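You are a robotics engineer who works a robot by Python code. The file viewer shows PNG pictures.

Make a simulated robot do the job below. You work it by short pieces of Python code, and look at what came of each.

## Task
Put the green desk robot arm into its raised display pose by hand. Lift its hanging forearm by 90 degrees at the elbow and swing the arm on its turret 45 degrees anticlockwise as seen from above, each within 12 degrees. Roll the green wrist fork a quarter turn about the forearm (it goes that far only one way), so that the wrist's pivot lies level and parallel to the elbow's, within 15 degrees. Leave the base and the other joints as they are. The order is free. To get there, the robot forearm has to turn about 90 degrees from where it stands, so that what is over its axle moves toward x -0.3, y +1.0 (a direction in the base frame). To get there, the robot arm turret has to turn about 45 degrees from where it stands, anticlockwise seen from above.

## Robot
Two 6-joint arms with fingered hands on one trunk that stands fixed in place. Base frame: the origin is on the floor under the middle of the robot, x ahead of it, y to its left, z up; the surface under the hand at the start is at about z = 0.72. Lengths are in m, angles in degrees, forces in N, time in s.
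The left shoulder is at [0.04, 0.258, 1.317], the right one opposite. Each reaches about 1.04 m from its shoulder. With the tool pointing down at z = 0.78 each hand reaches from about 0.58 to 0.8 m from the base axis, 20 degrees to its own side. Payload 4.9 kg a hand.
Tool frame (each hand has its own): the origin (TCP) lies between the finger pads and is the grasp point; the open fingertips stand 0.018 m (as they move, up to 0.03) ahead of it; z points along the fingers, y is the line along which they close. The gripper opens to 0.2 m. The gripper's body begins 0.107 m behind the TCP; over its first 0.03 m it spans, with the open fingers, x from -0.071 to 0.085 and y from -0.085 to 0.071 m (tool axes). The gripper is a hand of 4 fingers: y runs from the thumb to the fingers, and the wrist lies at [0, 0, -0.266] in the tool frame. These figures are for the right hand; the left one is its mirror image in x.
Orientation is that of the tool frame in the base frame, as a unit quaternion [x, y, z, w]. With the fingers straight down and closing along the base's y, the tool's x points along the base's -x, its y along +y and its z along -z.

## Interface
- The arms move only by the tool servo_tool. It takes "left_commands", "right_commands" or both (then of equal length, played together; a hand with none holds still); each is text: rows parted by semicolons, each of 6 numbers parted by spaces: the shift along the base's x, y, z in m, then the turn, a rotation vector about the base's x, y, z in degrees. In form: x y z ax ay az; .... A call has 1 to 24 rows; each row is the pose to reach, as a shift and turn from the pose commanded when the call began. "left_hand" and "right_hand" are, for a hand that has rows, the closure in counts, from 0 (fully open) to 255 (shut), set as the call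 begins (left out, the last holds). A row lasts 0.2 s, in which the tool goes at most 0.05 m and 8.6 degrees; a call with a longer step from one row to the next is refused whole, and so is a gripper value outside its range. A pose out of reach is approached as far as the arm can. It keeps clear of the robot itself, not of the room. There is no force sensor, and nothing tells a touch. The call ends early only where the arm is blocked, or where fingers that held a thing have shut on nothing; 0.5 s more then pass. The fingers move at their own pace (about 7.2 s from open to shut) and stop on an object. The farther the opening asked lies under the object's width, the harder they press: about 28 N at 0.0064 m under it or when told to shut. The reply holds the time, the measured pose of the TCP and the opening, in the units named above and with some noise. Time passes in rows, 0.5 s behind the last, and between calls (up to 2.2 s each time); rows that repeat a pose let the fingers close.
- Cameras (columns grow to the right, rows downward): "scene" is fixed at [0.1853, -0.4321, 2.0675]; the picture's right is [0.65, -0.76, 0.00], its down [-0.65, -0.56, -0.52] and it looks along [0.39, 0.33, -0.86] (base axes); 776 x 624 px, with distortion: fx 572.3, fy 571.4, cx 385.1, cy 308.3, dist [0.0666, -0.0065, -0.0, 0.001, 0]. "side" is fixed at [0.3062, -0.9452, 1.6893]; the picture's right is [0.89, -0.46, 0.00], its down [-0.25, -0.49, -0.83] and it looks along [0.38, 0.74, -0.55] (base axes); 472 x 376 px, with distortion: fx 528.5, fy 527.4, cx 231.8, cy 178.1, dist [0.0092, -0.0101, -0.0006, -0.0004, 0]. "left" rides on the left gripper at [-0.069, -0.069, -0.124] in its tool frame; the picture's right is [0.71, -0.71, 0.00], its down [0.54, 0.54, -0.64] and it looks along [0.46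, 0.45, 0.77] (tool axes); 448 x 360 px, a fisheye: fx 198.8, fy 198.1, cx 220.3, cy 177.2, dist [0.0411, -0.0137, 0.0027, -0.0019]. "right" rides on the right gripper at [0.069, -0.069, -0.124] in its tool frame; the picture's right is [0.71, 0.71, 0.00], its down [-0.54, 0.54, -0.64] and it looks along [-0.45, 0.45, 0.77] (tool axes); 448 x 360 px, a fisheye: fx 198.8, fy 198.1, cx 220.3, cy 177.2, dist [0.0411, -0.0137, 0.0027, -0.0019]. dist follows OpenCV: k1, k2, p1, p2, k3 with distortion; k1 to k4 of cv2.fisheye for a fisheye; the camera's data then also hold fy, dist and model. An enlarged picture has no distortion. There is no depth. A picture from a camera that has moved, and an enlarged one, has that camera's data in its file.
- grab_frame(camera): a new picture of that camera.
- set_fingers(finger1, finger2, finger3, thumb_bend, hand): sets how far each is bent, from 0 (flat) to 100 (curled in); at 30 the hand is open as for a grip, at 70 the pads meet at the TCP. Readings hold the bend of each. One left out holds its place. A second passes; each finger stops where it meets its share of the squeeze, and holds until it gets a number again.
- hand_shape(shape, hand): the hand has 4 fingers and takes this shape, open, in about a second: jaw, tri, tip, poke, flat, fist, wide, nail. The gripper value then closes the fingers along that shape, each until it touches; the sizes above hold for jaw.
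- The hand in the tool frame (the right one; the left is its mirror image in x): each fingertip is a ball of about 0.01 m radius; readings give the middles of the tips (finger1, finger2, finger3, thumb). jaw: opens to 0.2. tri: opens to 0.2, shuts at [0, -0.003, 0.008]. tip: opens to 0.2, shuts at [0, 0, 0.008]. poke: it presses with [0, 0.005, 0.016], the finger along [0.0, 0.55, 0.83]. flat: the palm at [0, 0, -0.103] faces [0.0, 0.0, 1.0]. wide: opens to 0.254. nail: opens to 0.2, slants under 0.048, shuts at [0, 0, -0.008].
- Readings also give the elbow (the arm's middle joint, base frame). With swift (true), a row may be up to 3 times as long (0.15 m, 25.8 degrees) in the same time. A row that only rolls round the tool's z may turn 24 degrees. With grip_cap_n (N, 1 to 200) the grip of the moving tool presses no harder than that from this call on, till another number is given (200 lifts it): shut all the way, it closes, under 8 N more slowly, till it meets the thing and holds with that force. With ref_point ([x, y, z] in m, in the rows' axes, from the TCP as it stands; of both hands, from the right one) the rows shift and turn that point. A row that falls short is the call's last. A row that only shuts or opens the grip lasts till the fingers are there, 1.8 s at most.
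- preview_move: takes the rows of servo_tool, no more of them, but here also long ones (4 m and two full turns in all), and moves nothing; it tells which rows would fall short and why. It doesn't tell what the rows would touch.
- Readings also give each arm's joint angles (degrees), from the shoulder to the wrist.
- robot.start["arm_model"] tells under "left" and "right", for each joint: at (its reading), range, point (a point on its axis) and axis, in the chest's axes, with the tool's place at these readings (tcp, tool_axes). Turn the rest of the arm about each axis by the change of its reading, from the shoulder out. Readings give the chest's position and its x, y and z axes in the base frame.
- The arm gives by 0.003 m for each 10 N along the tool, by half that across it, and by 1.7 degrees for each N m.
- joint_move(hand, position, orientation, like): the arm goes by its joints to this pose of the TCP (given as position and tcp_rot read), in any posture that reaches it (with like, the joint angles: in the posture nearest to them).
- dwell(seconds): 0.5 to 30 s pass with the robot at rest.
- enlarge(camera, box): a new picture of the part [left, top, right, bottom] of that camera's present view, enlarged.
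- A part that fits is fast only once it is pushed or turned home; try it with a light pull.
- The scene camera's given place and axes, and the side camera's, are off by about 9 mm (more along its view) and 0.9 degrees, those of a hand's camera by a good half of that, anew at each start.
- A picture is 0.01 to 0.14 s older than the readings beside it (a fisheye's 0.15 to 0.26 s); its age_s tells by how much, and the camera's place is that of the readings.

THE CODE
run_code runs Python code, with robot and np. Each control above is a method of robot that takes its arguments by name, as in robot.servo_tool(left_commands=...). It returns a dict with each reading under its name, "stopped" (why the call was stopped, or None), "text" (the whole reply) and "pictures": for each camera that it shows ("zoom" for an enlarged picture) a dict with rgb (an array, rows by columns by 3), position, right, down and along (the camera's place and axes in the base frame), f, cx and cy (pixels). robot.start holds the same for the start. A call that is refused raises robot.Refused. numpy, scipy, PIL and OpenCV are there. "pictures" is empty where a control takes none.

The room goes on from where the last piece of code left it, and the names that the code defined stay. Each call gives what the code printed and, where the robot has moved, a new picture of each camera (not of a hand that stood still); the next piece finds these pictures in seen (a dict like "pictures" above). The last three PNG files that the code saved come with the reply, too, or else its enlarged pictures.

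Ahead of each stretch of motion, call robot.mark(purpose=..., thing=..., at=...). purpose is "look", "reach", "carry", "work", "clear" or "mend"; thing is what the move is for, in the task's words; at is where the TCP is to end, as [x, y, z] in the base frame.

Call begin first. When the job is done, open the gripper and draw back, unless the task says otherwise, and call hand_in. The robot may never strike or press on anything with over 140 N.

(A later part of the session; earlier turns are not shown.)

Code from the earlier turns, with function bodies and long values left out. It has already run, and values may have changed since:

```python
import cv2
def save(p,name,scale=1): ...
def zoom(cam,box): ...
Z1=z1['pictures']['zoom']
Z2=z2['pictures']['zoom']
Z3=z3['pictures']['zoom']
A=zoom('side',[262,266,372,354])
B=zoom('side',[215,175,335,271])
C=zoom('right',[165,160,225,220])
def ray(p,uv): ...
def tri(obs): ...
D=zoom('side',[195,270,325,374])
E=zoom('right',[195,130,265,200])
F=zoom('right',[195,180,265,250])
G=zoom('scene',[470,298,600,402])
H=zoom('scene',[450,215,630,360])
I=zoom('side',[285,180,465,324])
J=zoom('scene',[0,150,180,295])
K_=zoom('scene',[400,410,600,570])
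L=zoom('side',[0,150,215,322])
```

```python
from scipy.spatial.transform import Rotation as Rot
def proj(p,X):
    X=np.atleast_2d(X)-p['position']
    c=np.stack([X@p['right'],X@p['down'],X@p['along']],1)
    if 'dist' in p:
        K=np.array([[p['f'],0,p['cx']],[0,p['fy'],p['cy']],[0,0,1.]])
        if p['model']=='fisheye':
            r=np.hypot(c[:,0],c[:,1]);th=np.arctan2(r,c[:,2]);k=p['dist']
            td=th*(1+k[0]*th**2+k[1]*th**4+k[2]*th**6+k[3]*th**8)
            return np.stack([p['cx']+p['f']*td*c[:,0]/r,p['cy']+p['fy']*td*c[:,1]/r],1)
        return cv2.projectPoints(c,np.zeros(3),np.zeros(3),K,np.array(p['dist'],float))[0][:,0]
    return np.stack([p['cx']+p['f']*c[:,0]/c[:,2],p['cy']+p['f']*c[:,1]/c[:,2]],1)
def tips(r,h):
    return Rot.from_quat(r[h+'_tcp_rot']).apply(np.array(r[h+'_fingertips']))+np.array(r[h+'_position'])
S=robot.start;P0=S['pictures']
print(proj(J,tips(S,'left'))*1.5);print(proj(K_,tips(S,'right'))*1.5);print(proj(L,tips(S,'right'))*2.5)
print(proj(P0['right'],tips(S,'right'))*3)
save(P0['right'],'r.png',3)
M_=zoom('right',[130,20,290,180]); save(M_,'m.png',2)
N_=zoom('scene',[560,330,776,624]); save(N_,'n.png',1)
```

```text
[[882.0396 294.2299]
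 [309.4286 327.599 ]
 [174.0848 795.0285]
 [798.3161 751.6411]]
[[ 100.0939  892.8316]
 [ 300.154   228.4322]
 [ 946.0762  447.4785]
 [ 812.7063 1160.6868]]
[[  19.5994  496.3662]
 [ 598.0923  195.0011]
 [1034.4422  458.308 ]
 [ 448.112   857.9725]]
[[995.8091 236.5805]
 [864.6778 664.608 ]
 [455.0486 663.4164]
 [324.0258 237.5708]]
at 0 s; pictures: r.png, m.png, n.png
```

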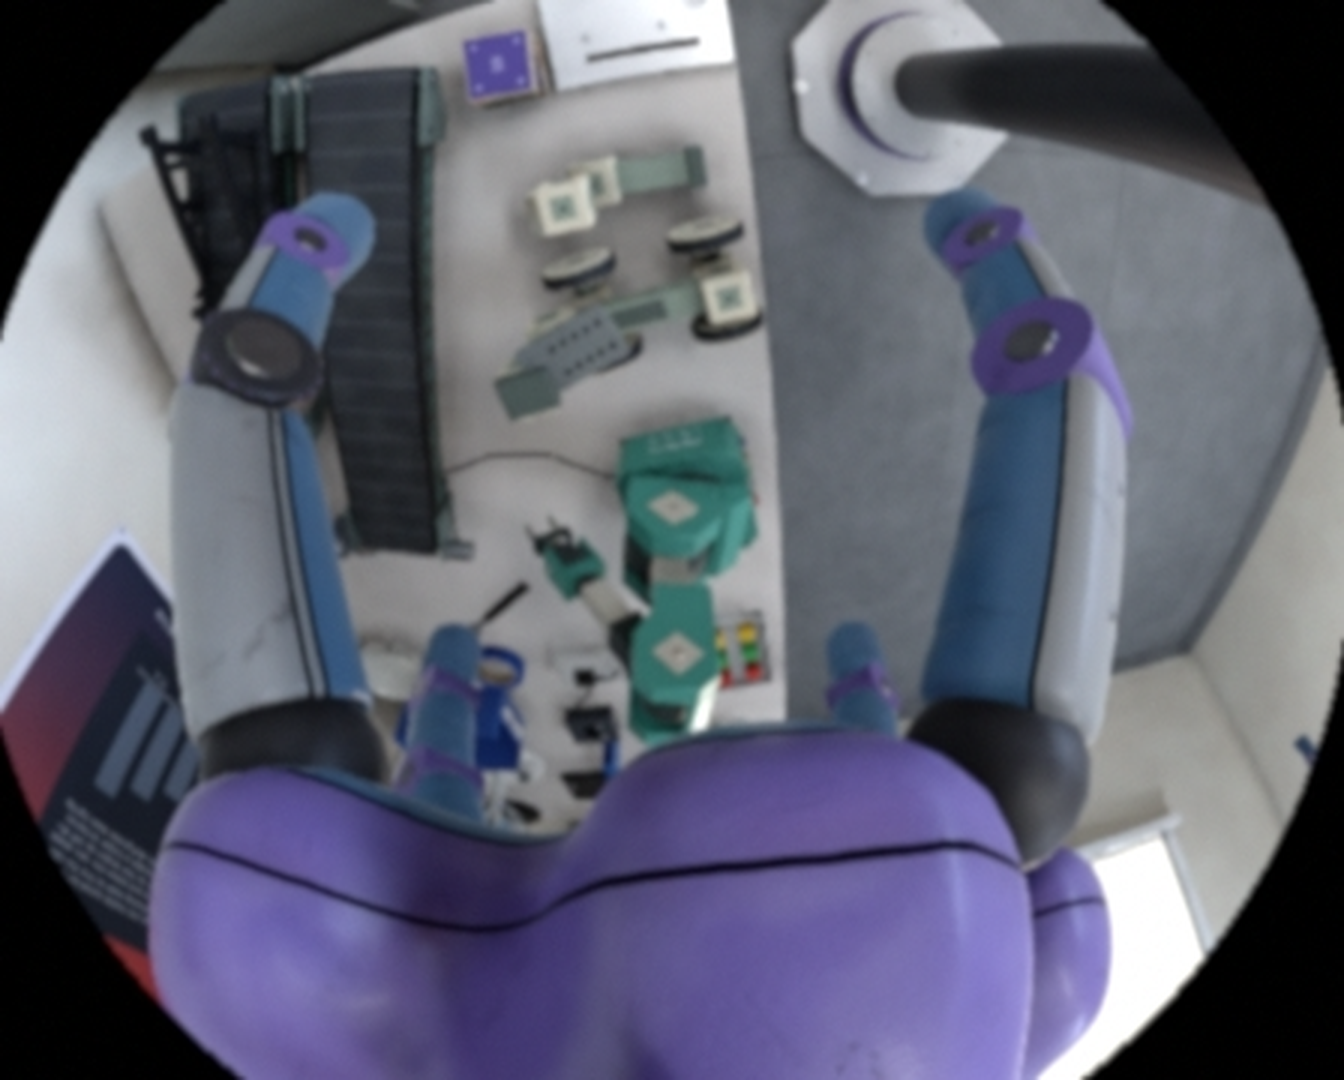

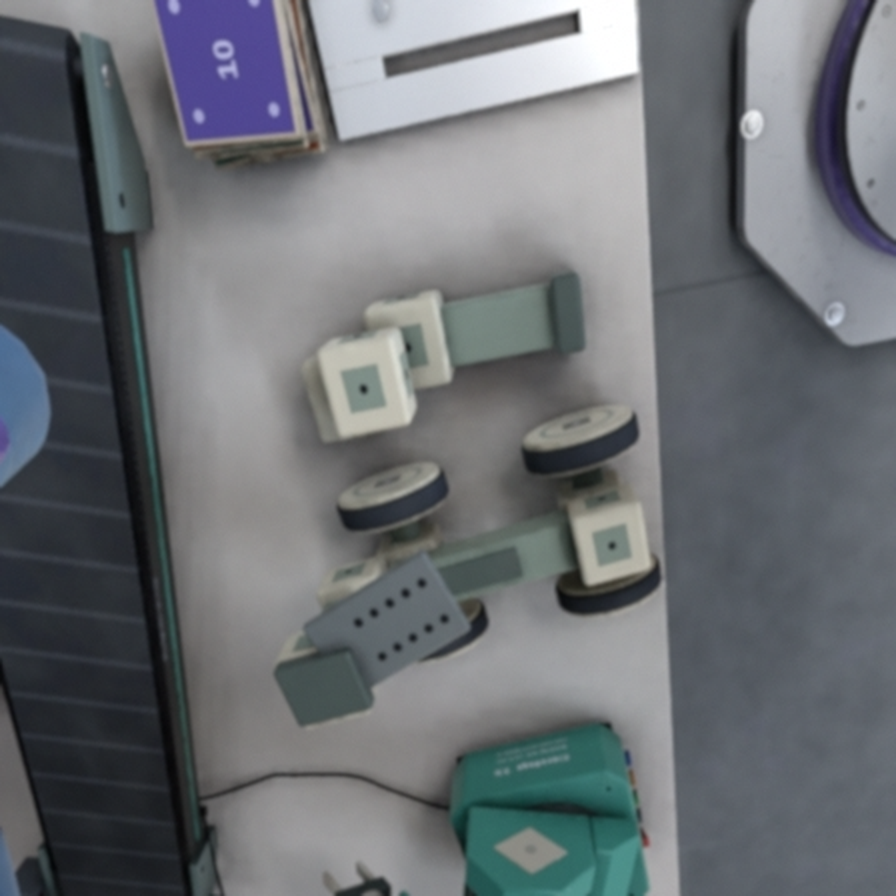

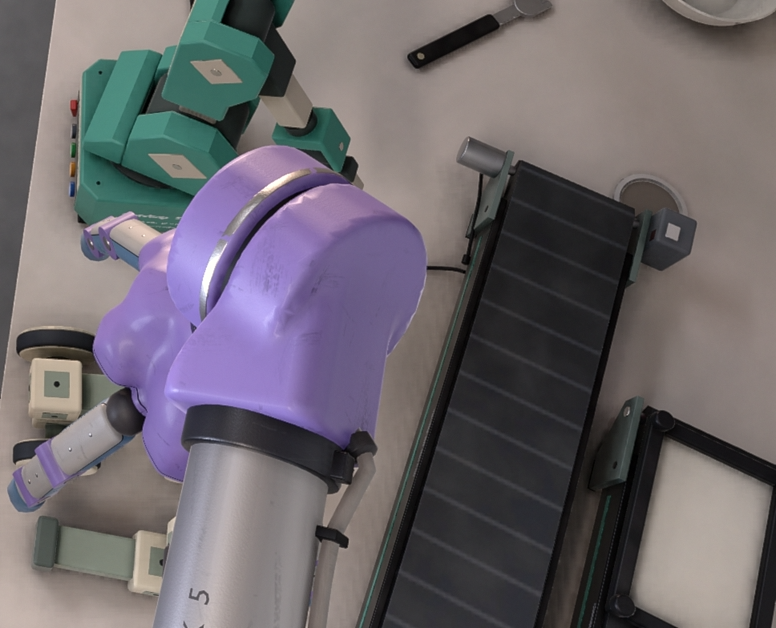

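```python
from scipy.optimize import least_squares
def O(p,u,v,s=1): return (p,((u+.5)/s-.5,(v+.5)/s-.5))
for p in (Z1,A,B,D,I,L,P0['side']): p['cam']='side'
for p in (Z2,G,H,J,K_,N_,P0['scene']): p['cam']='scene'
for p in (Z3,C,E,F,M_,P0['right']): p['cam']='right'
obs={
'el':[O(B,283,392,2),O(G,401,587,1.5),O(F,394,457,2)],
'elb':[O(B,215,343,2),O(G,294,541,1.5),O(F,499,467,2)],
'elt':[O(B,289,310,2),O(G,426,534,1.5),O(F,398,550,2)],
'elf':[O(B,357,440,2),O(G,511,628,1.5),O(F,287,456,2)],
'eld':[O(B,283,470,2),O(G,383,633,1.5),O(F,391,377,2)],
'sh':[O(D,371,263,2),O(Z2,322,428),O(E,375,503,2)],
'shb':[O(D,297,202,2),O(Z2,273,408),O(E,486,514,2)],
'sht':[O(D,375,184,2),O(Z2,333,408),O(E,380,577,2)],
'shf':[O(D,449,326,2),O(Z2,371,449),O(E,265,498,2)],
'shd':[O(D,370,337,2),O(Z2,311,446),O(E,373,439,2)],
'wr':[O(A,499,364,2),O(G,921,893,1.5),O(C,289,447,2)],
'bs1':[O(D,150,329,2),O(Z2,188,457),O(K_,355,31,1.5),O(E,610,323,2)],
'bs2':[O(Z2,192,269),O(E,679,642,2)],
'ps1':[O(H,539,298,1.5),O(I,527,359,2.5)],
'ps2':[O(H,531,456,1.5),O(I,455,471,2.5)],
'ps3':[O(H,1008,358,1.5),O(I,1004,532,2.5)],
'ps4':[O(H,1012,520,1.5),O(I,949,660,2.5)],
'lr':[O(H,901,8,1.5),O(I,1004,234,2.5),O(F,114,819,2)],
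'lg':[O(H,902,60,1.5),O(I,987,271,2.5),O(F,101,788,2)],
'lp':[O(H,935,81,1.5),O(I,1017,297,2.5),O(F,69,778,2)],
'cr':[O(H,166,203,1.5),O(I,197,202,2.5),O(F,704,546,2)],
'cg':[O(H,161,313,1.5),O(I,149,276,2.5),O(F,689,467,2)],
'cy':[O(H,154,428,1.5),O(F,674,384,2)],
'wd':[O(H,1032,910,1.5),O(C,148,544,2)],
'cube':[O(K_,243,573,1.5),O(M_,612,546,2)],
}
TL=tips(S,'left');TR=tips(S,'right')
known=[(TL[0],O(J,945,293,1.5)),(TL[3],O(J,866,757,1.5)),(TL[2],O(J,245,805,1.5)),
(TR[1],O(K_,350,200,1.5)),(TR[0],O(K_,158,872,1.5)),
(TR[3],O(L,422,850,2.5)),(TR[2],O(L,1020,440,2.5)),(TR[1],O(L,580,175,2.5)),
(TR[0],O(P0['right'],965,228,3)),(TR[1],O(P0['right'],855,648,3)),(TR[2],O(P0['right'],455,650,3)),(TR[3],O(P0['right'],335,230,3))]
cams=['scene','side','right']
corr={c:np.zeros(6) for c in cams}
def fix(p,cr=None):
    cr=corr[p['cam']] if cr is None else cr
    R=np.stack([p['right'],p['down'],p['along']],1)
    q=dict(p);q['position']=p['position']+R@cr[:3]
    R2=R@Rot.from_rotvec(cr[3:]).as_matrix()
    q['right'],q['down'],q['along']=R2.T
    return q
def angres(p,uv,X):
    o,d=ray(p,uv);e=X-o;n=np.linalg.norm(e)
    return e/n-d,n
def bundle():
    names=list(obs)
    x0=np.concatenate([corr[c] for c in cams]+[tri([(fix(p),uv) for p,uv in obs[n]])[0] for n in names])
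    def f(x):
        cr={c:x[6*i:6*i+6] for i,c in enumerate(cams)};r=[]
        for c in cams:
            k=.55 if c=='right' else 1
            r+=list(cr[c][:3]/(np.array([.006,.006,.009])*k))+list(cr[c][3:]/(np.radians(.6)*k))
        for i,n in enumerate(names):
            X=x[18+3*i:21+3*i]
            for p,uv in obs[n]:
                e,_=angres(fix(p,cr[p['cam']]),uv,X);r+=list(e/(.0012 if p['cam']=='right' else .0005))
        for X,(p,uv) in known:
            e,n=angres(fix(p,cr[p['cam']]),uv,X);r+=list(e*n/.002)
        return np.array(r)
    s=least_squares(f,x0,x_scale=.01)
    for i,c in enumerate(cams): corr[c]=s.x[6*i:6*i+6];print(c,corr[c][:3],np.degrees(corr[c][3:]))
    print('cost',s.cost)
    return {n:s.x[18+3*i:21+3*i] for i,n in enumerate(names)}
PT=bundle()
def T(*o): return tri([(fix(p),uv) for p,uv in o])
for n in PT: print(n,PT[n],T(*obs[n])[1])
for X,(p,uv) in known:
    e,n=angres(fix(p),uv,X);print(p['cam'],e*n)
```

```text
scene [-0.0039  0.0036 -0.0038] [-0.0374 -0.5769  0.4972]
side [ 0.0011 -0.0038  0.0033] [-0.6348  0.2449 -0.4807]
right [ 0.0011  0.005  -0.0068] [-0.0673  0.4323  0.3265]
cost 18.736831598439323
el [ 0.6843 -0.3044  1.0872] [0.0002, 0.0001, 0.0003]
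elb [ 0.6789 -0.2815  1.0873] [0.0001, 0.0001, 0.0001]
elt [ 0.685  -0.3045  1.1112] [0.0001, 0.0003, 0.0002]
elf [ 0.6908 -0.3272  1.0878] [0.0002, 0.0002, 0.0003]
eld [ 0.6851 -0.3043  1.0635] [0.0001, 0.0001, 0.0002]
sh [ 0.6797 -0.3055  0.8785] [0.0002, 0.0002, 0.0002]
shb [ 0.6718 -0.2758  0.8784] [0.0003, 0.0003, 0.0005]
sht [ 0.6799 -0.3061  0.9109] [0.0004, 0.001, 0.0009]
shf [ 0.6878 -0.3351  0.8789] [0.0003, 0.0003, 0.0005]
shd [ 0.6808 -0.3039  0.8457] [0.0003, 0.001, 0.0008]
wr [ 0.772  -0.4205  0.9395] [0.0003, 0.0003, 0.0005]
bs1 [ 0.6395 -0.2455  0.8113] [0.0003, 0.0004, 0.0001, 0.0006]
bs2 [ 0.743  -0.1713  0.8143] [0.0001, 0.0001]
ps1 [ 1.1607 -0.12    0.7418] [0.0001, 0.0001]
ps2 [ 1.0889 -0.1624  0.7419] [0.0001, 0.0001]
ps3 [ 1.2609 -0.2918  0.7438] [0.0, 0.0]
ps4 [ 1.1898 -0.3341  0.743 ] [0.0001, 0.0001]
lr [ 1.3894 -0.1609  0.7574] [0.0004, 0.0006, 0.0006]
lg [ 1.3636 -0.1764  0.7572] [0.0003, 0.0007, 0.0008]
lp [ 1.365  -0.1933  0.7545] [0.0003, 0.0006, 0.0007]
cr [1.1003 0.0359 0.7388] [0.0006, 0.0009, 0.0012]
cg [1.0518 0.0031 0.737 ] [0.0005, 0.001, 0.0012]
cy [ 1.0021 -0.0294  0.735 ] [0.0003, 0.0003]
wd [ 1.045  -0.4305  0.7253] [0.0002, 0.0002]
cube [ 0.4427 -0.3392  0.8373] [0.0001, 0.0001]
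scene [-0.0019  0.0001 -0.0005]
scene [0.0003 0.0011 0.001 ]
scene [0.0012 0.0003 0.0004]
scene [ 0.     -0.0018 -0.0002]
scene [ 0.0018 -0.0002  0.0002]
side [0.0002 0.0009 0.0009]
side [-0.0013  0.0001 -0.0005]
side [-0.0003  0.0003  0.0004]
right [-0.0006  0.0011  0.0007]
right [ 0.0001 -0.0004 -0.0003]
right [-0.0003 -0.0002 -0.0004]
right [ 0.001  -0.0005  0.0006]
at 0 s; pictures: none, as the robot has not moved
```

```python
fw=(PT['shf']-PT['shb'])+(PT['elf']-PT['elb']);fw[2]=0;fw/=np.linalg.norm(fw)
up=np.array([0,0,1.]);la=np.cross(up,fw);print(fw,la,np.degrees(np.arctan2(fw[1],fw[0])))
RA=np.stack([fw,la,up],1)
more={
'f_tin':[O(A,227,245,2),O(C,563,408,2),O(G,633,859,1.5)],
'f_ton':[O(A,380,257,2),O(C,371,482,2),O(G,838,877,1.5)],
'f_tof':[O(A,489,170,2),O(C,371,599,2),O(G,881,736,1.5)],
'f_bof':[O(A,577,385,2),O(C,264,460,2),O(G,961,862,1.5)],
'f_bon':[O(A,465,477,2),O(C,260,347,2)],
'f_bin':[O(A,315,457,2),O(C,450,280,2)],
'tip_o':[O(A,592,713,2),O(C,172,215,2)],
'tip_i':[O(A,487,695,2),O(C,288,178,2)],
'blk_bon':[O(A,549,594,2),O(C,204,290,2)],
'blk_bin':[O(A,401,571,2),O(C,373,229,2)],
'blk_tof':[O(A,578,481,2),O(C,235,381,2)],
'blk_tin':[O(A,379,508,2),O(C,403,266,2)],
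'h_fb':[O(B,528,45,2),O(G,495,73,1.5)],
'h_ff':[O(B,657,119,2),O(G,689,142,1.5),O(F,258,860,2)],
'h_nb':[O(B,238,210,2),O(G,350,452,1.5),O(F,492,627,2)],
'h_nf':[O(B,371,291,2),O(G,552,527,1.5),O(F,293,617,2)],
'a_no':[O(A,333,181,2),O(G,770,815,1.5),O(C,453,525,2)],
'a_fo':[O(A,407,125,2),O(G,802,725,1.5),O(C,449,598,2)],
'a_ni':[O(A,254,179,2),O(G,662,805,1.5),O(C,553,487,2)],
'b_no':[O(B,562,655,2),O(G,683,687,1.5),O(C,580,705,2)],
'b_fo':[O(B,679,577,2),O(G,733,541,1.5),O(C,571,815,2)],
'b_ni':[O(B,467,655,2),O(C,722,637,2)],
'foot_l':[O(D,97,548,2),O(E,617,123,2)],
'foot_r':[O(D,557,744,2),O(E,152,228,2)],
}
for n,o in more.items():
    X,e=T(*o);PT[n]=X;print(n,X,RA.T@(X-PT['el']),e)
for n in ('wr','sh','bs1','bs2'): print(n,RA.T@(PT[n]-PT['el']))
def onz(o,z):
    p,uv=o;c,d=ray(fix(p),uv);return c+d*(z-c[2])/d[2]
PT['bs3']=onz(O(D,548,489,2),0.8113);print(PT['bs3'],(PT['bs3']+PT['bs2'])/2, onz(O(Z2,192,269),.8113))
```

```text
[ 0.2562 -0.9666  0.    ] [ 0.9666  0.2562 -0.    ] -75.15250318999131
f_tin [ 0.7367 -0.365   0.9403] [ 0.072   0.0351 -0.147 ] [0.0008, 0.0005, 0.0004]
f_ton [ 0.7486 -0.4042  0.9677] [ 0.1129  0.0367 -0.1195] [0.0008, 0.0008, 0.0003]
f_tof [ 0.7845 -0.3939  0.9681] [ 0.1122  0.0739 -0.1191] [0.0005, 0.0007, 0.0002]
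f_bof [ 0.7925 -0.4235  0.925 ] [ 0.1428  0.0741 -0.1622] [0.0004, 0.0005, 0.0001]
f_bon [ 0.7555 -0.4336  0.9258] [ 0.1431  0.0358 -0.1614] [0.0001, 0.0001]
f_bin [ 0.7464 -0.3933  0.8953] [ 0.1019  0.0373 -0.1919] [0.0, 0.0]
tip_o [ 0.7787 -0.4597  0.8626] [ 0.1743  0.0515 -0.2246] [0.0003, 0.0003]
tip_i [ 0.7708 -0.4342  0.8449] [ 0.1477  0.0504 -0.2423] [0.0001, 0.0001]
blk_bon [ 0.7713 -0.4482  0.8945] [ 0.1612  0.0473 -0.1927] [0.0, 0.0]
blk_bin [ 0.7598 -0.4119  0.8689] [ 0.1232  0.0455 -0.2183] [0.0002, 0.0002]
blk_tof [ 0.7867 -0.4346  0.9077] [ 0.1521  0.0656 -0.1796] [0.0009, 0.0009]
blk_tin [ 0.7583 -0.4032  0.8816] [ 0.1144  0.0463 -0.2056] [0.0004, 0.0004]
h_fb [ 0.7766 -0.2577  1.127 ] [-0.0215  0.1012  0.0398] [0.0001, 0.0001]
h_ff [ 0.7875 -0.2981  1.1273] [0.0203 0.1014 0.0401] [0.0005, 0.0006, 0.0004]
h_nb [ 0.6821 -0.2848  1.1274] [-0.0195  0.003   0.0402] [0.0002, 0.0001, 0.0002]
h_nf [ 0.6938 -0.3251  1.1276] [0.0224 0.0039 0.0404] [0.0002, 0.0003, 0.0003]
a_no [ 0.749  -0.3847  0.9732] [ 0.0942  0.042  -0.114 ] [0.0003, 0.0003, 0.0004]
a_fo [ 0.7725 -0.3786  0.9734] [ 0.0943  0.0663 -0.1138] [0.0007, 0.0002, 0.0007]
a_ni [ 0.7433 -0.3641  0.9583] [ 0.0728  0.0418 -0.1289] [0.0003, 0.0003, 0.0005]
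b_no [ 0.7319 -0.357   1.0304] [ 0.0631  0.0326 -0.0568] [0.001, 0.0008, 0.0003]
b_fo [ 0.7709 -0.3463  1.0282] [ 0.0627  0.073  -0.059 ] [0.0009, 0.0003, 0.001]
b_ni [ 0.7234 -0.3293  1.0102] [ 0.0341  0.0315 -0.077 ] [0.0001, 0.0001]
foot_l [ 0.6238 -0.2394  0.7141] [-0.0783 -0.0418 -0.3731] [0.0005, 0.0005]
foot_r [ 0.7123 -0.3676  0.7187] [ 0.0682  0.011  -0.3685] [0.0, 0.0]
wr [ 0.1346  0.0551 -0.1477]
sh [-0.0002 -0.0046 -0.2087]
bs1 [-0.0685 -0.0282 -0.2759]
bs2 [-0.1136  0.0909 -0.2729]
[ 0.7148 -0.3493  0.8113] [ 0.7289 -0.2603  0.8128] [ 0.7445 -0.1707  0.8113]
at 0 s; pictures: none, as the robot has not moved
```

```python
AM=S['arm_model']['right'];CH=np.array([0,0,1.3172])
at=np.array(AM['at']);pts=np.array(AM['point']);axs=np.array(AM['axis']);rng=np.array(AM['range'])
R0=np.array(AM['tool_axes']).T;act=[0,1,3,4,5,6]
def fk(q,full=False):
    R=np.eye(3);t=np.zeros(3);P=[]
    for i in range(7):
        P.append(R@pts[i]+t+CH)
        if i==2: continue
        Ri=Rot.from_rotvec(axs[i]/np.linalg.norm(axs[i])*np.radians(q[i]-at[i])).as_matrix()
        t=t+R@(pts[i]-Ri@pts[i]);R=R@Ri
    p=R@np.array(AM['tcp'])+t+CH
    return (p,R@R0,np.array(P)) if full else (p,R@R0)
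def ik(p,R,q0):
    def f(x):
        q=np.zeros(7);q[act]=x;a,b=fk(q)
        return np.concatenate([(a-p),.3*Rot.from_matrix(b@R.T).as_rotvec()])
    s=least_squares(f,np.clip(np.array(q0,float)[act],rng[act,0]+.01,rng[act,1]-.01),bounds=(rng[act,0],rng[act,1]))
    q=np.zeros(7);q[act]=s.x;return q,np.linalg.norm(s.fun)
EL=PT['el']+0.054*la;AX=np.array([.729,-.260,0]);SH=np.array([.04,-.2581,1.3172])
def desk(lift,swing,roll):
    Rz=Rot.from_rotvec(up*np.radians(swing)).as_matrix()
    e=AX+Rz@(EL-AX);f_=Rz@fw;l=Rz@la;a=np.radians(35+lift)
    d=np.sin(a)*f_-np.cos(a)*up;n=np.cos(a)*f_+np.sin(a)*up
    r=np.radians(roll)
    piv=np.cos(r)*n+np.sin(r)*l;side=-np.cos(r)*l+np.sin(r)*n
    return e,d,piv,side
def hand(lift,swing,roll,tilt,sg=1,dg=.188,zo=.016,back=0):
    e,d,piv,side=desk(lift,swing,roll);t=np.radians(tilt)
    z=-(np.cos(t)*side+np.sin(t)*d);y=sg*piv;x=np.cross(y,z)
    return e+dg*d-(zo+back)*z,np.stack([x,y,z],1)
rs=np.random.RandomState(0)
for sg in (1,-1):
    p,R=hand(0,0,0,20,sg)
    print('sg',sg,p,R.T,'turn from start',np.degrees((Rot.from_matrix(R)*Rot.from_quat(S['right_tcp_rot']).inv()).as_rotvec()))
    sols=[]
    for k in range(30):
        q,e=ik(p,R,rs.uniform(rng[:,0],rng[:,1]))
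        if e<1e-4 and not any(np.abs(q-s).max()<2 for s in sols): sols.append(q)
    for q in sols:
        print(' sol',q.round())
        for l_,s_,r_,t_ in [(30,0,0,20),(60,0,0,20),(90,0,0,20),(90,0,30,20),(90,0,60,20),(90,0,90,20),(90,22,90,14),(90,45,90,8)]:
            pp,RR=hand(l_,s_,r_,t_,sg);q,e=ik(pp,RR,q);print('    ',(l_,s_,r_,t_),q.round(),round(e,4),round(np.linalg.norm(pp-.266*RR[:,2]-SH),3))
X1=zoom('scene',[465,85,555,158]);X2=zoom('scene',[525,355,595,411]);X3=zoom('side',[280,270,340,318])
```

```text
sg 1 [ 0.7504 -0.4017  0.9287] [[-0.4687  0.4333  0.7698]
 [ 0.2099 -0.7918  0.5736]
 [ 0.858   0.4304  0.2802]] turn from start [110.1698 -33.4556 -62.6101]
 sol [ 16.  24.   0.  54. -45.  61.  89.]
     (30, 0, 0, 20) [ 21.  35.   0.  57. -59.  62.  82.] 0.0 0.708
     (60, 0, 0, 20) [ 22.  44.   0.  71. -74.  57.  82.] 0.0 0.667
     (90, 0, 0, 20) [ 24.  51.   0.  88. -97.  55.  89.] 0.0 0.6
     (90, 0, 30, 20) [  38.   41.    0.   95. -155.   93.  114.] 0.0 0.571
     (90, 0, 60, 20) [  40.   43.    0.   95. -164.  110.  118.] 0.1073 0.628
     (90, 0, 90, 20) [  36.   49.    0.   98. -164.  121.  129.] 0.229 0.741
     (90, 22, 90, 14) [  42.   39.    0.   88. -164.  108.  104.] 0.2395 0.756
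     (90, 45, 90, 8) [  51.   27.    0.   73. -164.   95.   78.] 0.2216 0.75
sg -1 [ 0.7504 -0.4017  0.9287] [[ 0.4687 -0.4333 -0.7698]
 [-0.2099  0.7918 -0.5736]
 [ 0.858   0.4304  0.2802]] turn from start [ -33.2897 -109.2335   58.8617]
 sol [ 16.  24.   0.  54. -45.  61. -91.]
     (30, 0, 0, 20) [ 21.  35.   0.  57. -59.  62. -98.] 0.0 0.708
     (60, 0, 0, 20) [ 22.  44.   0.  71. -74.  57. -98.] 0.0 0.667
     (90, 0, 0, 20) [ 24.  51.   0.  88. -97.  55. -91.] 0.0 0.6
     (90, 0, 30, 20) [  38.   41.    0.   95. -155.   93.  -66.] 0.0 0.571
     (90, 0, 60, 20) [  40.   43.    0.   95. -164.  110.  -62.] 0.1073 0.628
     (90, 0, 90, 20) [  36.   49.    0.   98. -164.  121.  -51.] 0.229 0.741
     (90, 22, 90, 14) [  42.   39.    0.   88. -164.  108.  -76.] 0.2395 0.756
     (90, 45, 90, 8) [  51.   27.    0.   73. -164.   95. -102.] 0.2215 0.75
at 0 s; pictures: 019_zoom.png, 020_zoom.png, 021_zoom.png
```

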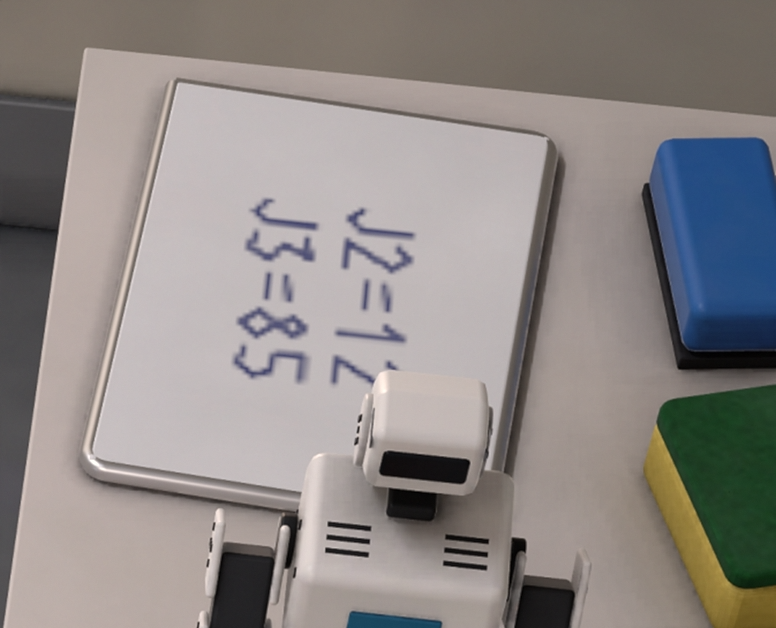

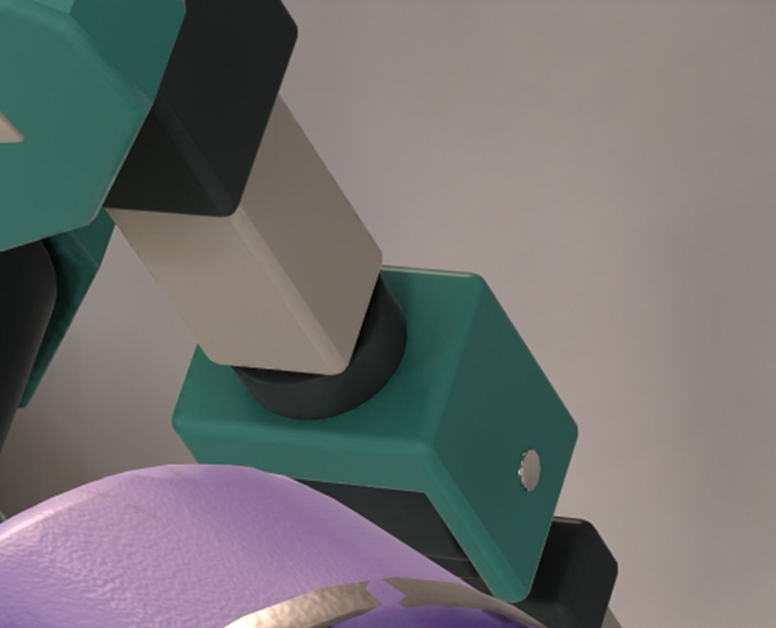

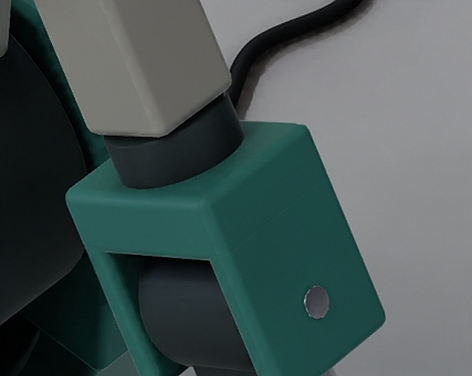

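```python
axn=np.array([a/np.linalg.norm(a) if np.linalg.norm(a)>0 else a for a in axs])
def rod(a,deg):
    t=np.radians(deg);Kk=np.array([[0,-a[2],a[1]],[a[2],0,-a[0]],[-a[1],a[0],0]])
    return np.eye(3)+np.sin(t)*Kk+(1-np.cos(t))*Kk@Kk
def wristfk(x):
    R=np.eye(3);t=np.zeros(3)
    for i,qi in zip((0,1,3),x):
        Ri=rod(axn[i],qi-at[i]);t=t+R@(pts[i]-Ri@pts[i]);R=R@Ri
    return R@pts[5]+t+CH,R
def sp1(w,u,v):
    u=u-w*(w@u);v=v-w*(w@v);return np.degrees(np.arctan2(w@np.cross(u,v),u@v))
wrap=lambda a:(a+180)%360-180
def allik(p,R,lim=True):
    W=p-.2657*R[:,2];out=[];seen_=[]
    for x0 in ([20,30,70],[60,120,70],[120,140,60],[100,100,30],[60,-20,60]):
        s=least_squares(lambda x:wristfk(x)[0]-W,x0,method='lm')
        x=wrap(s.x)
        if np.linalg.norm(s.fun)>1e-5 or any(np.abs(x-y).max()<1 for y in seen_):continue
        seen_.append(x)
        if np.any(x<rng[[0,1,3],0]) or np.any(x>rng[[0,1,3],1]): continue
        Rw=wristfk(x)[1].T@R@R0.T;w1,w2,w3=axn[4:7];v=Rw@w3;c=w1@w2
        al=(c*(w2@w3)-w1@v)/(c*c-1);be=(c*(w1@v)-w2@w3)/(c*c-1);cr=np.cross(w1,w2)
        g2=(1-al*al-be*be-2*al*be*c)/(cr@cr)
        if g2<0: continue
        for g in (np.sqrt(g2),-np.sqrt(g2)):
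            z=al*w1+be*w2+g*cr;t2=sp1(w2,w3,z);t1=sp1(w1,z,v)
            Rr=(rod(w1,t1)@rod(w2,t2)).T@Rw;t3=sp1(w3,w1,Rr@w1)
            q=np.array([x[0],x[1],0,x[2],wrap(t1+at[4]),wrap(t2+at[5]),wrap(t3+at[6])])
            if (not lim) or (np.all(q>=rng[:,0]) and np.all(q<=rng[:,1])): out.append(q)
    return out
print([q.round() for q in allik(*fk(at),lim=False)])
for key in [(0,0,0,20),(0,0,20,20),(30,0,0,20),(30,0,30,20),(60,0,0,20),(60,0,30,20),(60,0,60,20),(60,0,90,10),(90,0,-45,20),(90,0,-30,20),(90,0,0,20),(90,0,30,20),(90,0,60,20),(90,0,90,20),(90,22,0,20),(90,22,30,20),(90,22,60,20),(90,22,90,14),(90,45,0,10),(90,45,30,15),(90,45,60,15),(90,45,90,8)]:
    print(key,[q[act].round().astype(int).tolist() for q in allik(*hand(*key),lim=False)])
```

```text
[array([  17.,  125.,    0.,  117.,  164., -111.,   -8.]), array([ 17., 125.,   0., 117., -88., 111., 100.])]
(0, 0, 0, 20) [[16, 24, 54, 168, -61, -58], [16, 24, 54, -45, 61, 89]]
(0, 0, 20, 20) [[25, 29, 46, 152, -77, -30], [25, 29, 46, -72, 77, 107]]
(30, 0, 0, 20) [[21, 35, 57, 155, -62, -65], [21, 35, 57, -59, 62, 82]]
(30, 0, 30, 20) [[34, 38, 53, 126, -84, -21], [34, 38, 53, -102, 84, 111]]
(60, 0, 0, 20) [[22, 44, 71, 137, -57, -67], [22, 44, 71, -74, 57, 82]]
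(60, 0, 30, 20) [[34, 44, 75, 104, -82, -17], [34, 44, 75, -123, 82, 117], [-50, 136, 75, -116, -47, -96], [-50, 136, 75, 39, 47, 59]]
(60, 0, 60, 20) [[60, 31, 56, 91, -125, 13], [60, 31, 56, -177, 125, 105]]
(60, 0, 90, 10) []
(90, 0, -45, 20) [[51, 34, 30, 166, -109, -110], [51, 34, 30, -84, 109, 0]]
(90, 0, -30, 20) [[34, 41, 60, 153, -79, -105], [34, 41, 60, -71, 79, 30]]
(90, 0, 0, 20) [[24, 51, 88, 112, -55, -62], [24, 51, 88, -97, 55, 89], [-39, 129, 88, -94, -47, -159], [-39, 129, 88, 61, 47, -3]]
(90, 0, 30, 20) [[38, 41, 95, 80, -93, -11], [38, 41, 95, -155, 93, 114]]
(90, 0, 60, 20) [[58, 21, 81, 69, -140, 19], [58, 21, 81, 142, 140, 92]]
(90, 0, 90, 20) [[79, 9, 43, 54, -156, 37], [79, 9, 43, 100, 156, 83]]
(90, 22, 0, 20) [[57, 33, 44, 123, -97, -76], [57, 33, 44, -116, 97, 45]]
(90, 22, 30, 20) [[56, 31, 65, 92, -102, -39], [56, 31, 65, -151, 102, 77]]
(90, 22, 60, 20) [[68, 18, 61, 67, -126, -12], [68, 18, 61, 158, 126, 79]]
(90, 22, 90, 14) [[83, 6, 35, 31, -129, -1], [83, 6, 35, 119, 129, 86]]
(90, 45, 0, 10) []
(90, 45, 30, 15) [[83, 22, 17, 90, -103, -74], [83, 22, 17, -154, 103, 42]]
(90, 45, 60, 15) [[77, 15, 41, 63, -113, -42], [77, 15, 41, 169, 113, 64]]
(90, 45, 90, 8) [[80, 3, 38, 26, -115, -27], [80, 3, 38, 130, 115, 76]]
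at 0 s; pictures: none, as the robot has not moved
```

```python
Rt=Rot.from_quat(S['right_tcp_rot']).as_matrix();pt=np.array(S['right_position'])
def ontool(o,ax,val):
    p,uv=o;c,d=ray(fix(p),uv);c=Rt.T@(c-pt);d=Rt.T@d;return c+d*(val-c[ax])/d[ax]
for n,o,y in [('pip',O(L,921,222,2.5),-.012),('dip',O(L,996,370,2.5),-.011),('tip',O(L,1020,440,2.5),0),('link',O(L,765,30,2.5),0)]:
    print(n,ontool(o,1,y))
Y1=zoom('side',[120,320,280,376]);save(Y1,'y1.png',2.5)
Y2=zoom('right',[160,85,225,150]);save(Y2,'y2.png',2)
Y3=zoom('side',[0,0,220,230]);save(Y3,'y3.png',2.5)
```

```text
pip [-0.093  -0.012  -0.0606]
dip [-0.1064 -0.011  -0.0211]
tip [-0.1102  0.      0.0073]
link [-0.0642  0.     -0.0995]
at 0 s; pictures: y1.png, y2.png, y3.png
```

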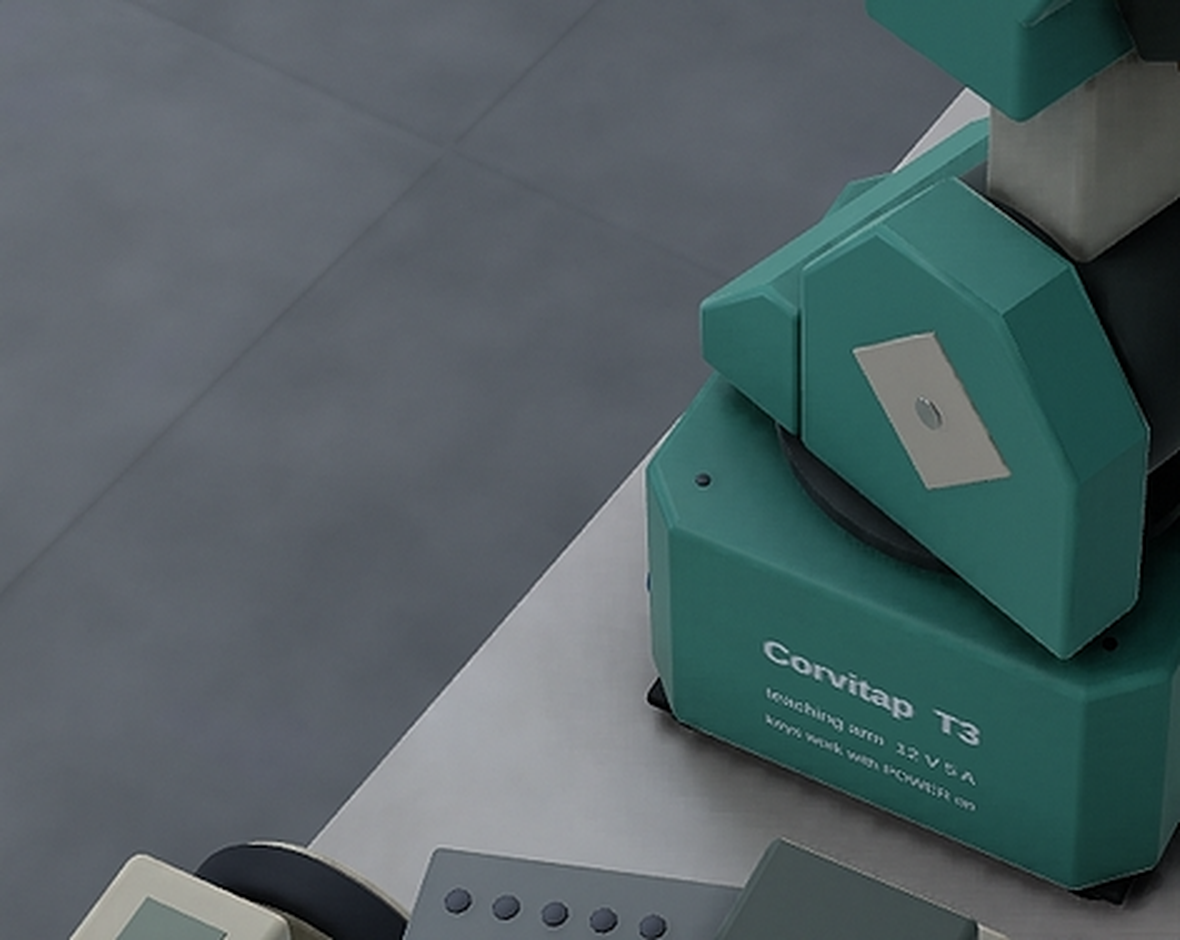

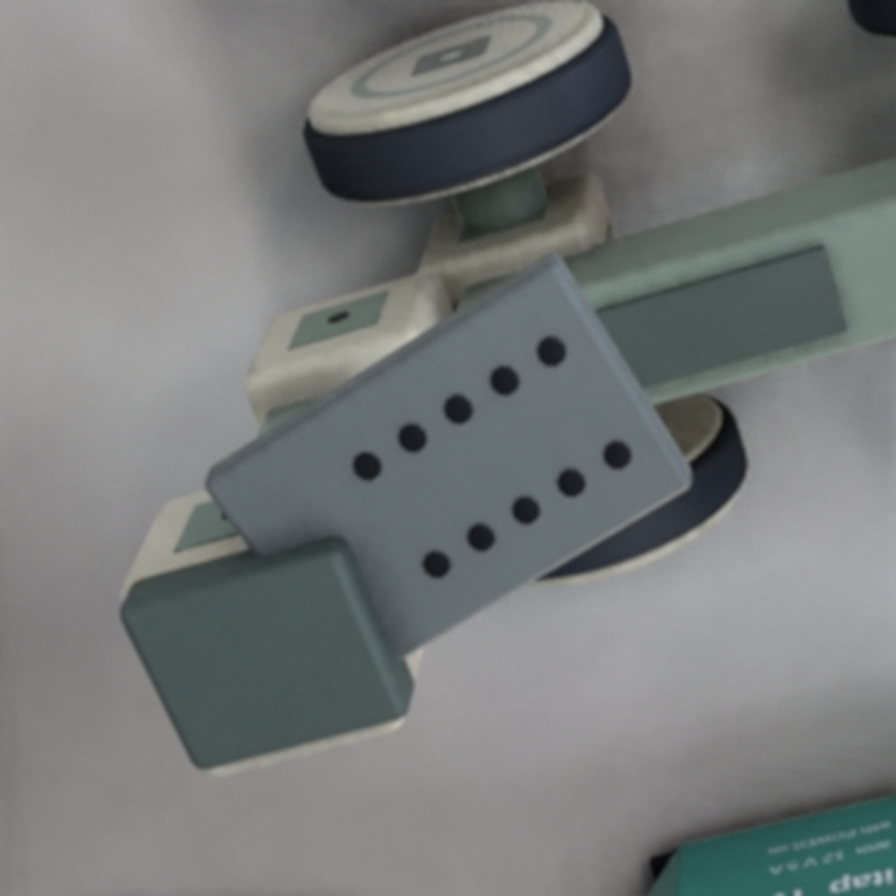

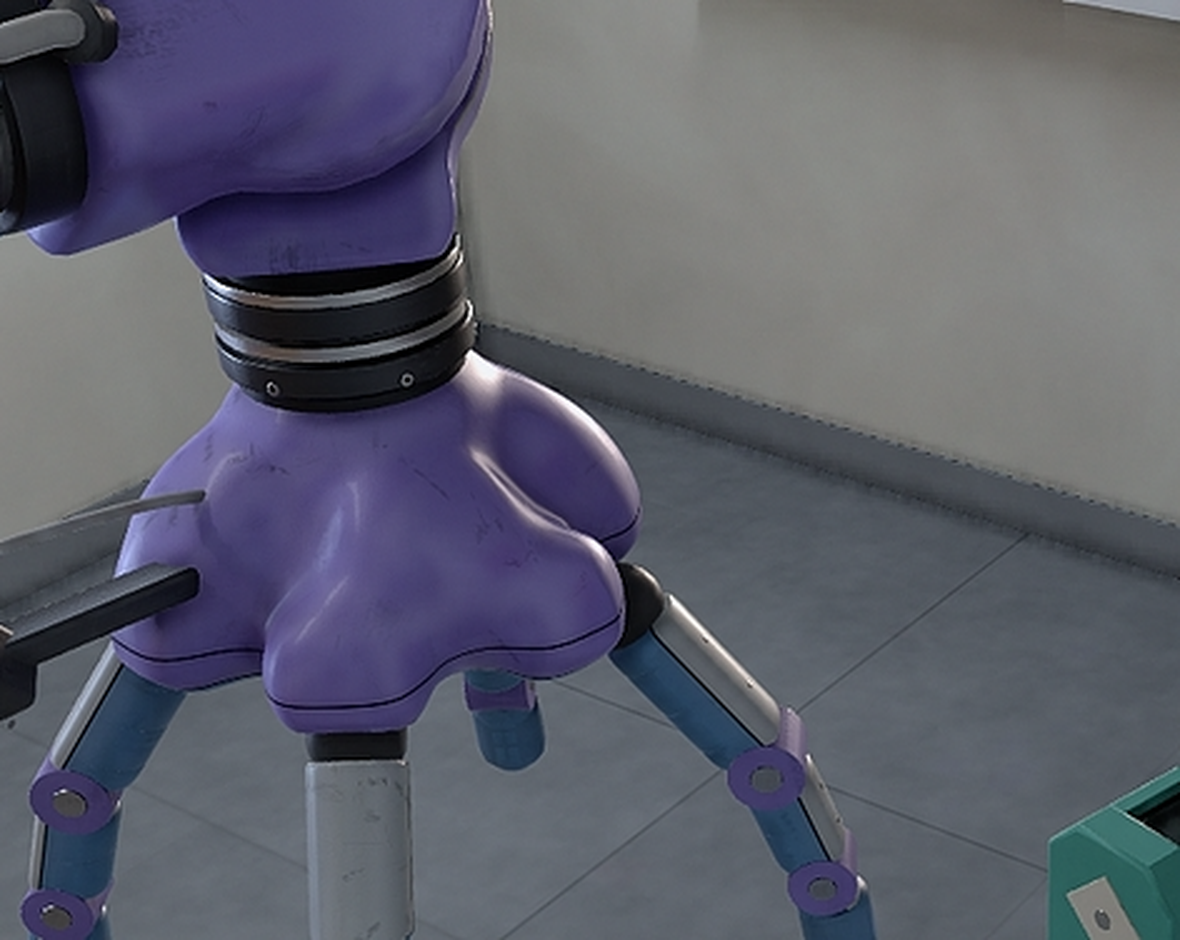

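```python
Y1['cam']='side';Y2['cam']='right';Y3['cam']='side'
print('hole1',T(O(Y1,457,901,2.5),O(Y2,617,454,2)))
print('hole5',T(O(Y1,653,927,2.5),O(Y2,436,564,2)))
print('plate corner',T(O(Y1,435,848,2.5),O(Y2,691,484,2)))
a_=T(O(Y1,779,838,2.5),O(Y2,408,715,2));print('top',a_)
print('top2',T(O(Y1,976,920,2.5),O(Y2,198,769,2)))
print(onz(O(Y2,122,612,2),a_[0][2]),onz(O(Y2,338,550,2),a_[0][2]))
for n,o in {'s_topfront':[O(D,443,168,2),O(E,297,630,2)],'s_front':[O(D,520,322,2),O(E,186,530,2)],'s_frontlow':[O(D,503,503,2),O(E,193,379,2)],'s_topback':[O(D,323,80,2),O(E,468,640,2)],
 'e_lowfront':[O(B,342,720,2),O(F,298,173,2),O(G,427,787,1.5)],'e_notch':[O(B,345,617,2),O(F,298,275,2),O(G,453,730,1.5)],'e_frontlow':[O(B,412,575,2),O(F,217,382,2),O(G,567,693,1.5)],'e_fronttop':[O(B,422,388,2),O(F,210,545,2)]}.items():
    X,e=T(*o);print(n,RA.T@(X-EL),e)
print('conveyor',[onz(O(N_,u,v),.80) for u,v in [(460,150),(515,165),(635,212),(365,620)]])
print('other toy',onz(O(M_,364,389,2),.8373))
e,d,piv,side=desk(0,0,0)
for n in list(more)[:12]+list(more)[16:22]+['wr']: print(n,np.array([d,piv,la])@(PT[n]-EL))
```

```text
hole1 (array([ 0.4864, -0.4402,  0.9537]), [0.0003, 0.0003])
hole5 (array([ 0.5205, -0.468 ,  0.9576]), [0.0004, 0.0004])
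plate corner (array([ 0.4879, -0.4239,  0.9515]), [0.0003, 0.0003])
top (array([ 0.5525, -0.4646,  0.964 ]), [0.0005, 0.0005])
top2 (array([ 0.58  , -0.5034,  0.966 ]), [0.0006, 0.0006])
[ 0.5501 -0.5257  0.964 ] [ 0.5211 -0.4875  0.964 ]
s_topfront [ 0.0215 -0.0544 -0.157 ] [0.0001, 0.0001]
s_front [ 0.0518 -0.0541 -0.1938] [0.0012, 0.0012]
s_frontlow [ 0.0524 -0.0562 -0.2645] [0.0003, 0.0003]
s_topback [-0.0237 -0.0563 -0.1565] [0.0003, 0.0003]
e_lowfront [ 0.0214 -0.051  -0.0894] [0.0002, 0.0004, 0.0005]
e_notch [ 0.0215 -0.0523 -0.0549] [0.0004, 0.0004, 0.0001]
e_frontlow [ 0.0401 -0.0487 -0.0272] [0.0039, 0.0033, 0.0006]
e_fronttop [ 0.0402 -0.0511  0.0241] [0.0002, 0.0002]
conveyor [array([ 0.9235, -0.5186,  0.8   ]), array([ 0.9457, -0.5715,  0.8   ]), array([ 0.9784, -0.691 ,  0.8   ]), array([ 0.4668, -0.6704,  0.8   ])]
other toy [ 0.4126 -0.5231  0.8373]
f_tin [ 0.1617 -0.0253 -0.0189]
f_ton [ 0.1627  0.024  -0.0173]
f_tof [0.1619 0.0236 0.0199]
f_bof [0.2148 0.0239 0.0201]
f_bon [ 0.2143  0.0247 -0.0182]
f_bin [ 0.2156 -0.0266 -0.0167]
tip_o [ 0.2839  0.0139 -0.0025]
tip_i [ 0.2832 -0.018  -0.0036]
blk_bon [ 0.2503  0.0215 -0.0067]
blk_bin [ 0.2495 -0.0242 -0.0085]
blk_tof [0.2343 0.0216 0.0116]
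blk_tin [ 0.2341 -0.0242 -0.0077]
a_no [ 0.1475  0.0118 -0.012 ]
a_fo [0.1473 0.012  0.0123]
a_ni [ 0.1474 -0.0143 -0.0122]
b_no [ 0.0827  0.0191 -0.0214]
b_fo [0.0843 0.0175 0.019 ]
b_ni [ 0.0826 -0.0163 -0.0225]
wr [0.1982 0.0256 0.0011]
at 0 s; pictures: none, as the robot has not moved
```

```python
for t_ in (-20,-35):
  for key in [(0,0,0),(0,0,10),(0,0,20),(0,0,75),(30,0,10),(60,0,10),(60,0,50),(60,0,90),(90,0,-45),(90,0,-30),(90,0,0),(90,0,30),(90,0,60),(90,0,90),(90,0,110),(90,22,-30),(90,22,0),(90,22,30),(90,22,60),(90,22,90),(90,45,-30),(90,45,0),(90,45,30),(90,45,60),(90,45,90),(90,45,110)]:
    p,R=hand(*key,t_)
    print(key,t_,(p-.266*R[:,2]).round(3),[q[act].round().astype(int).tolist() for q in allik(p,R,lim=False)])
```

```text
(0, 0, 0) -20 [ 0.494 -0.409  1.012] [[4, 24, 95, 34, -29, 59], [4, 24, 95, -161, 29, -136]]
(0, 0, 10) -20 [ 0.507 -0.445  1.039] [[7, 29, 94, 55, -38, 46], [7, 29, 94, -145, 38, -154]]
(0, 0, 20) -20 [ 0.528 -0.477  1.064] [[11, 33, 90, 71, -50, 37], [11, 33, 90, -135, 50, -169]]
(0, 0, 75) -20 [ 0.737 -0.562  1.159] []
(30, 0, 10) -20 [ 0.51  -0.456  1.09 ] [[9, 34, 97, 37, -37, 38], [9, 34, 97, -162, 37, -161], [-60, 146, 97, -15, -57, -149], [-60, 146, 97, 134, 58, 0]]
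(60, 0, 10) -20 [ 0.507 -0.442  1.141] [[10, 36, 103, 20, -37, 27], [10, 36, 103, -179, 37, -172], [-52, 144, 103, -4, -66, 177], [-52, 144, 103, 140, 66, -39]]
(60, 0, 50) -20 [ 0.591 -0.405  1.297] [[36, 23, 95, 42, -104, 21], [36, 23, 95, 157, 104, 135]]
(60, 0, 90) -20 [ 0.754 -0.356  1.359] [[66, 9, 52, 31, -137, 21], [66, 9, 52, 108, 137, 98]]
(90, 0, -45) -20 [ 0.602 -0.515  0.986] [[26, 25, 60, -166, -69, -148], [26, 25, 60, -24, 69, -6]]
(90, 0, -30) -20 [ 0.553 -0.495  1.031] [[16, 30, 80, -170, -39, -163], [16, 30, 80, -10, 39, -4]]
(90, 0, 0) -20 [ 0.5   -0.431  1.14 ] [[9, 35, 105, -7, -17, 16], [9, 35, 105, 165, 17, -173], [-51, 145, 105, -3, -90, 164], [-51, 145, 105, 124, 90, -69]]
(90, 0, 30) -20 [ 0.514 -0.348  1.248] [[22, 21, 112, 11, -69, 0], [22, 21, 112, 153, 69, 142]]
(90, 0, 60) -20 [ 0.594 -0.27   1.328] [[40, 2, 98, -3, -103, -3], [40, 2, 98, 112, 103, 113]]
(90, 0, 90) -20 [ 0.717 -0.216  1.357] [[59, -4, 67, -13, -126, 8], [59, -4, 67, 79, 126, 100]]
(90, 0, 110) -20 [ 0.807 -0.202  1.344] [[80, -4, 22, -11, -135, 26], [80, -4, 22, 69, 135, 105]]
(90, 22, -30) -20 [ 0.654 -0.544  1.031] [[39, 25, 46, 172, -73, -124], [39, 25, 46, -49, 73, 15]]
(90, 22, 0) -20 [ 0.58  -0.505  1.14 ] [[24, 33, 83, 116, -28, -97], [24, 33, 83, -78, 28, 68]]
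(90, 22, 30) -20 [ 0.563 -0.422  1.248] [[28, 28, 99, 42, -54, -27], [28, 28, 99, -166, 54, 124]]
(90, 22, 60) -20 [ 0.607 -0.32   1.328] [[42, 10, 95, 18, -92, -20], [42, 10, 95, 143, 92, 106]]
(90, 22, 90) -20 [ 0.701 -0.224  1.357] [[56, -4, 72, -10, -108, -16], [56, -4, 72, 101, 108, 96]]
(90, 45, -30) -20 [ 0.771 -0.551  1.031] []
(90, 45, 0) -20 [ 0.688 -0.543  1.14 ] [[47, 26, 49, 135, -69, -101], [47, 26, 49, -84, 69, 41]]
(90, 45, 30) -20 [ 0.64  -0.474  1.248] [[40, 26, 78, 81, -59, -65], [40, 26, 78, -131, 59, 84]]
(90, 45, 60) -20 [ 0.64  -0.362  1.328] [[46, 14, 86, 40, -83, -41], [46, 14, 86, 172, 83, 91]]
(90, 45, 90) -20 [ 0.689 -0.238  1.357] [[55, -2, 75, 2, -96, -37], [55, -2, 75, 124, 96, 85]]
(90, 45, 110) -20 [ 0.743 -0.164  1.344] [[63, -9, 57, -21, -99, -31], [63, -9, 57, 99, 99, 89]]
(0, 0, 0) -35 [ 0.517 -0.364  1.066] [[9, 18, 99, 21, -55, 77], [9, 18, 99, 172, 55, -132]]
(0, 0, 10) -35 [ 0.529 -0.395  1.089] [[12, 23, 98, 37, -61, 68], [12, 23, 98, -176, 61, -146]]
(0, 0, 20) -35 [ 0.547 -0.423  1.111] [[16, 26, 94, 51, -69, 59], [16, 26, 94, -167, 69, -159]]
(0, 0, 75) -35 [ 0.729 -0.497  1.194] [[56, 20, 44, 77, -122, 27], [56, 20, 44, 172, 123, 123]]
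(30, 0, 10) -35 [ 0.527 -0.388  1.112] [[13, 23, 100, 15, -56, 55], [13, 23, 100, 165, 56, -155]]
(60, 0, 10) -35 [ 0.522 -0.371  1.129] [[13, 21, 103, -8, -46, 41], [13, 21, 103, 147, 47, -163]]
(60, 0, 50) -35 [ 0.596 -0.339  1.266] [[34, 13, 96, 15, -99, 20], [34, 13, 96, 134, 99, 139]]
(60, 0, 90) -35 [ 0.738 -0.296  1.32 ] [[59, 4, 61, 9, -128, 14], [59, 4, 61, 97, 128, 103]]
(90, 0, -45) -35 [ 0.608 -0.444  0.968] [[25, 19, 63, -153, -65, -164], [25, 19, 63, -8, 65, -19]]
(90, 0, -30) -35 [ 0.566 -0.427  1.008] [[16, 21, 80, -150, -40, 172], [16, 21, 80, 10, 40, -29]]
(90, 0, 0) -35 [ 0.519 -0.371  1.102] [[11, 20, 102, -57, -21, 53], [11, 20, 102, 112, 21, -138]]
(90, 0, 30) -35 [ 0.532 -0.299  1.197] [[20, 8, 108, -22, -57, 6], [20, 8, 108, 128, 57, 155]]
(90, 0, 60) -35 [ 0.601 -0.23   1.266] [[35, -4, 96, -31, -85, -3], [35, -4, 96, 100, 85, 127]]
(90, 0, 90) -35 [ 0.708 -0.183  1.291] [[52, -8, 69, -37, -111, 3], [52, -8, 69, 71, 111, 111]]
(90, 0, 110) -35 [ 0.786 -0.171  1.28 ] [[68, -7, 37, -32, -128, 16], [68, -7, 37, 57, 128, 105]]
(90, 22, -30) -35 [ 0.64  -0.476  1.008] [[32, 21, 57, -176, -58, -142], [32, 21, 57, -27, 58, 7]]
(90, 22, 0) -35 [ 0.575 -0.441  1.102] [[20, 25, 87, 132, -10, -129], [20, 25, 87, -53, 10, 46]]
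(90, 22, 30) -35 [ 0.56  -0.37   1.197] [[23, 19, 100, 11, -41, -17], [23, 19, 100, 170, 41, 142]]
(90, 22, 60) -35 [ 0.599 -0.28   1.266] [[35, 4, 97, -8, -73, -21], [35, 4, 97, 132, 73, 119]]
(90, 22, 90) -35 [ 0.681 -0.197  1.291] [[48, -7, 77, -32, -90, -19], [48, -7, 77, 95, 90, 107]]
(90, 45, -30) -35 [ 0.731 -0.493  1.008] []
(90, 45, 0) -35 [ 0.658 -0.487  1.102] [[36, 23, 62, 138, -47, -114], [36, 23, 62, -66, 47, 41]]
(90, 45, 30) -35 [ 0.617 -0.427  1.197] [[32, 23, 85, 65, -37, -65], [32, 23, 85, -134, 37, 96]]
(90, 45, 60) -35 [ 0.617 -0.329  1.266] [[37, 10, 92, 21, -63, -43], [37, 10, 92, 167, 63, 104]]
(90, 45, 90) -35 [ 0.66  -0.221  1.291] [[45, -5, 83, -15, -76, -42], [45, -5, 83, 122, 76, 96]]
(90, 45, 110) -35 [ 0.707 -0.156  1.28 ] [[51, -11, 68, -38, -81, -37], [51, -11, 68, 96, 81, 97]]
at 0 s; pictures: none, as the robot has not moved
```

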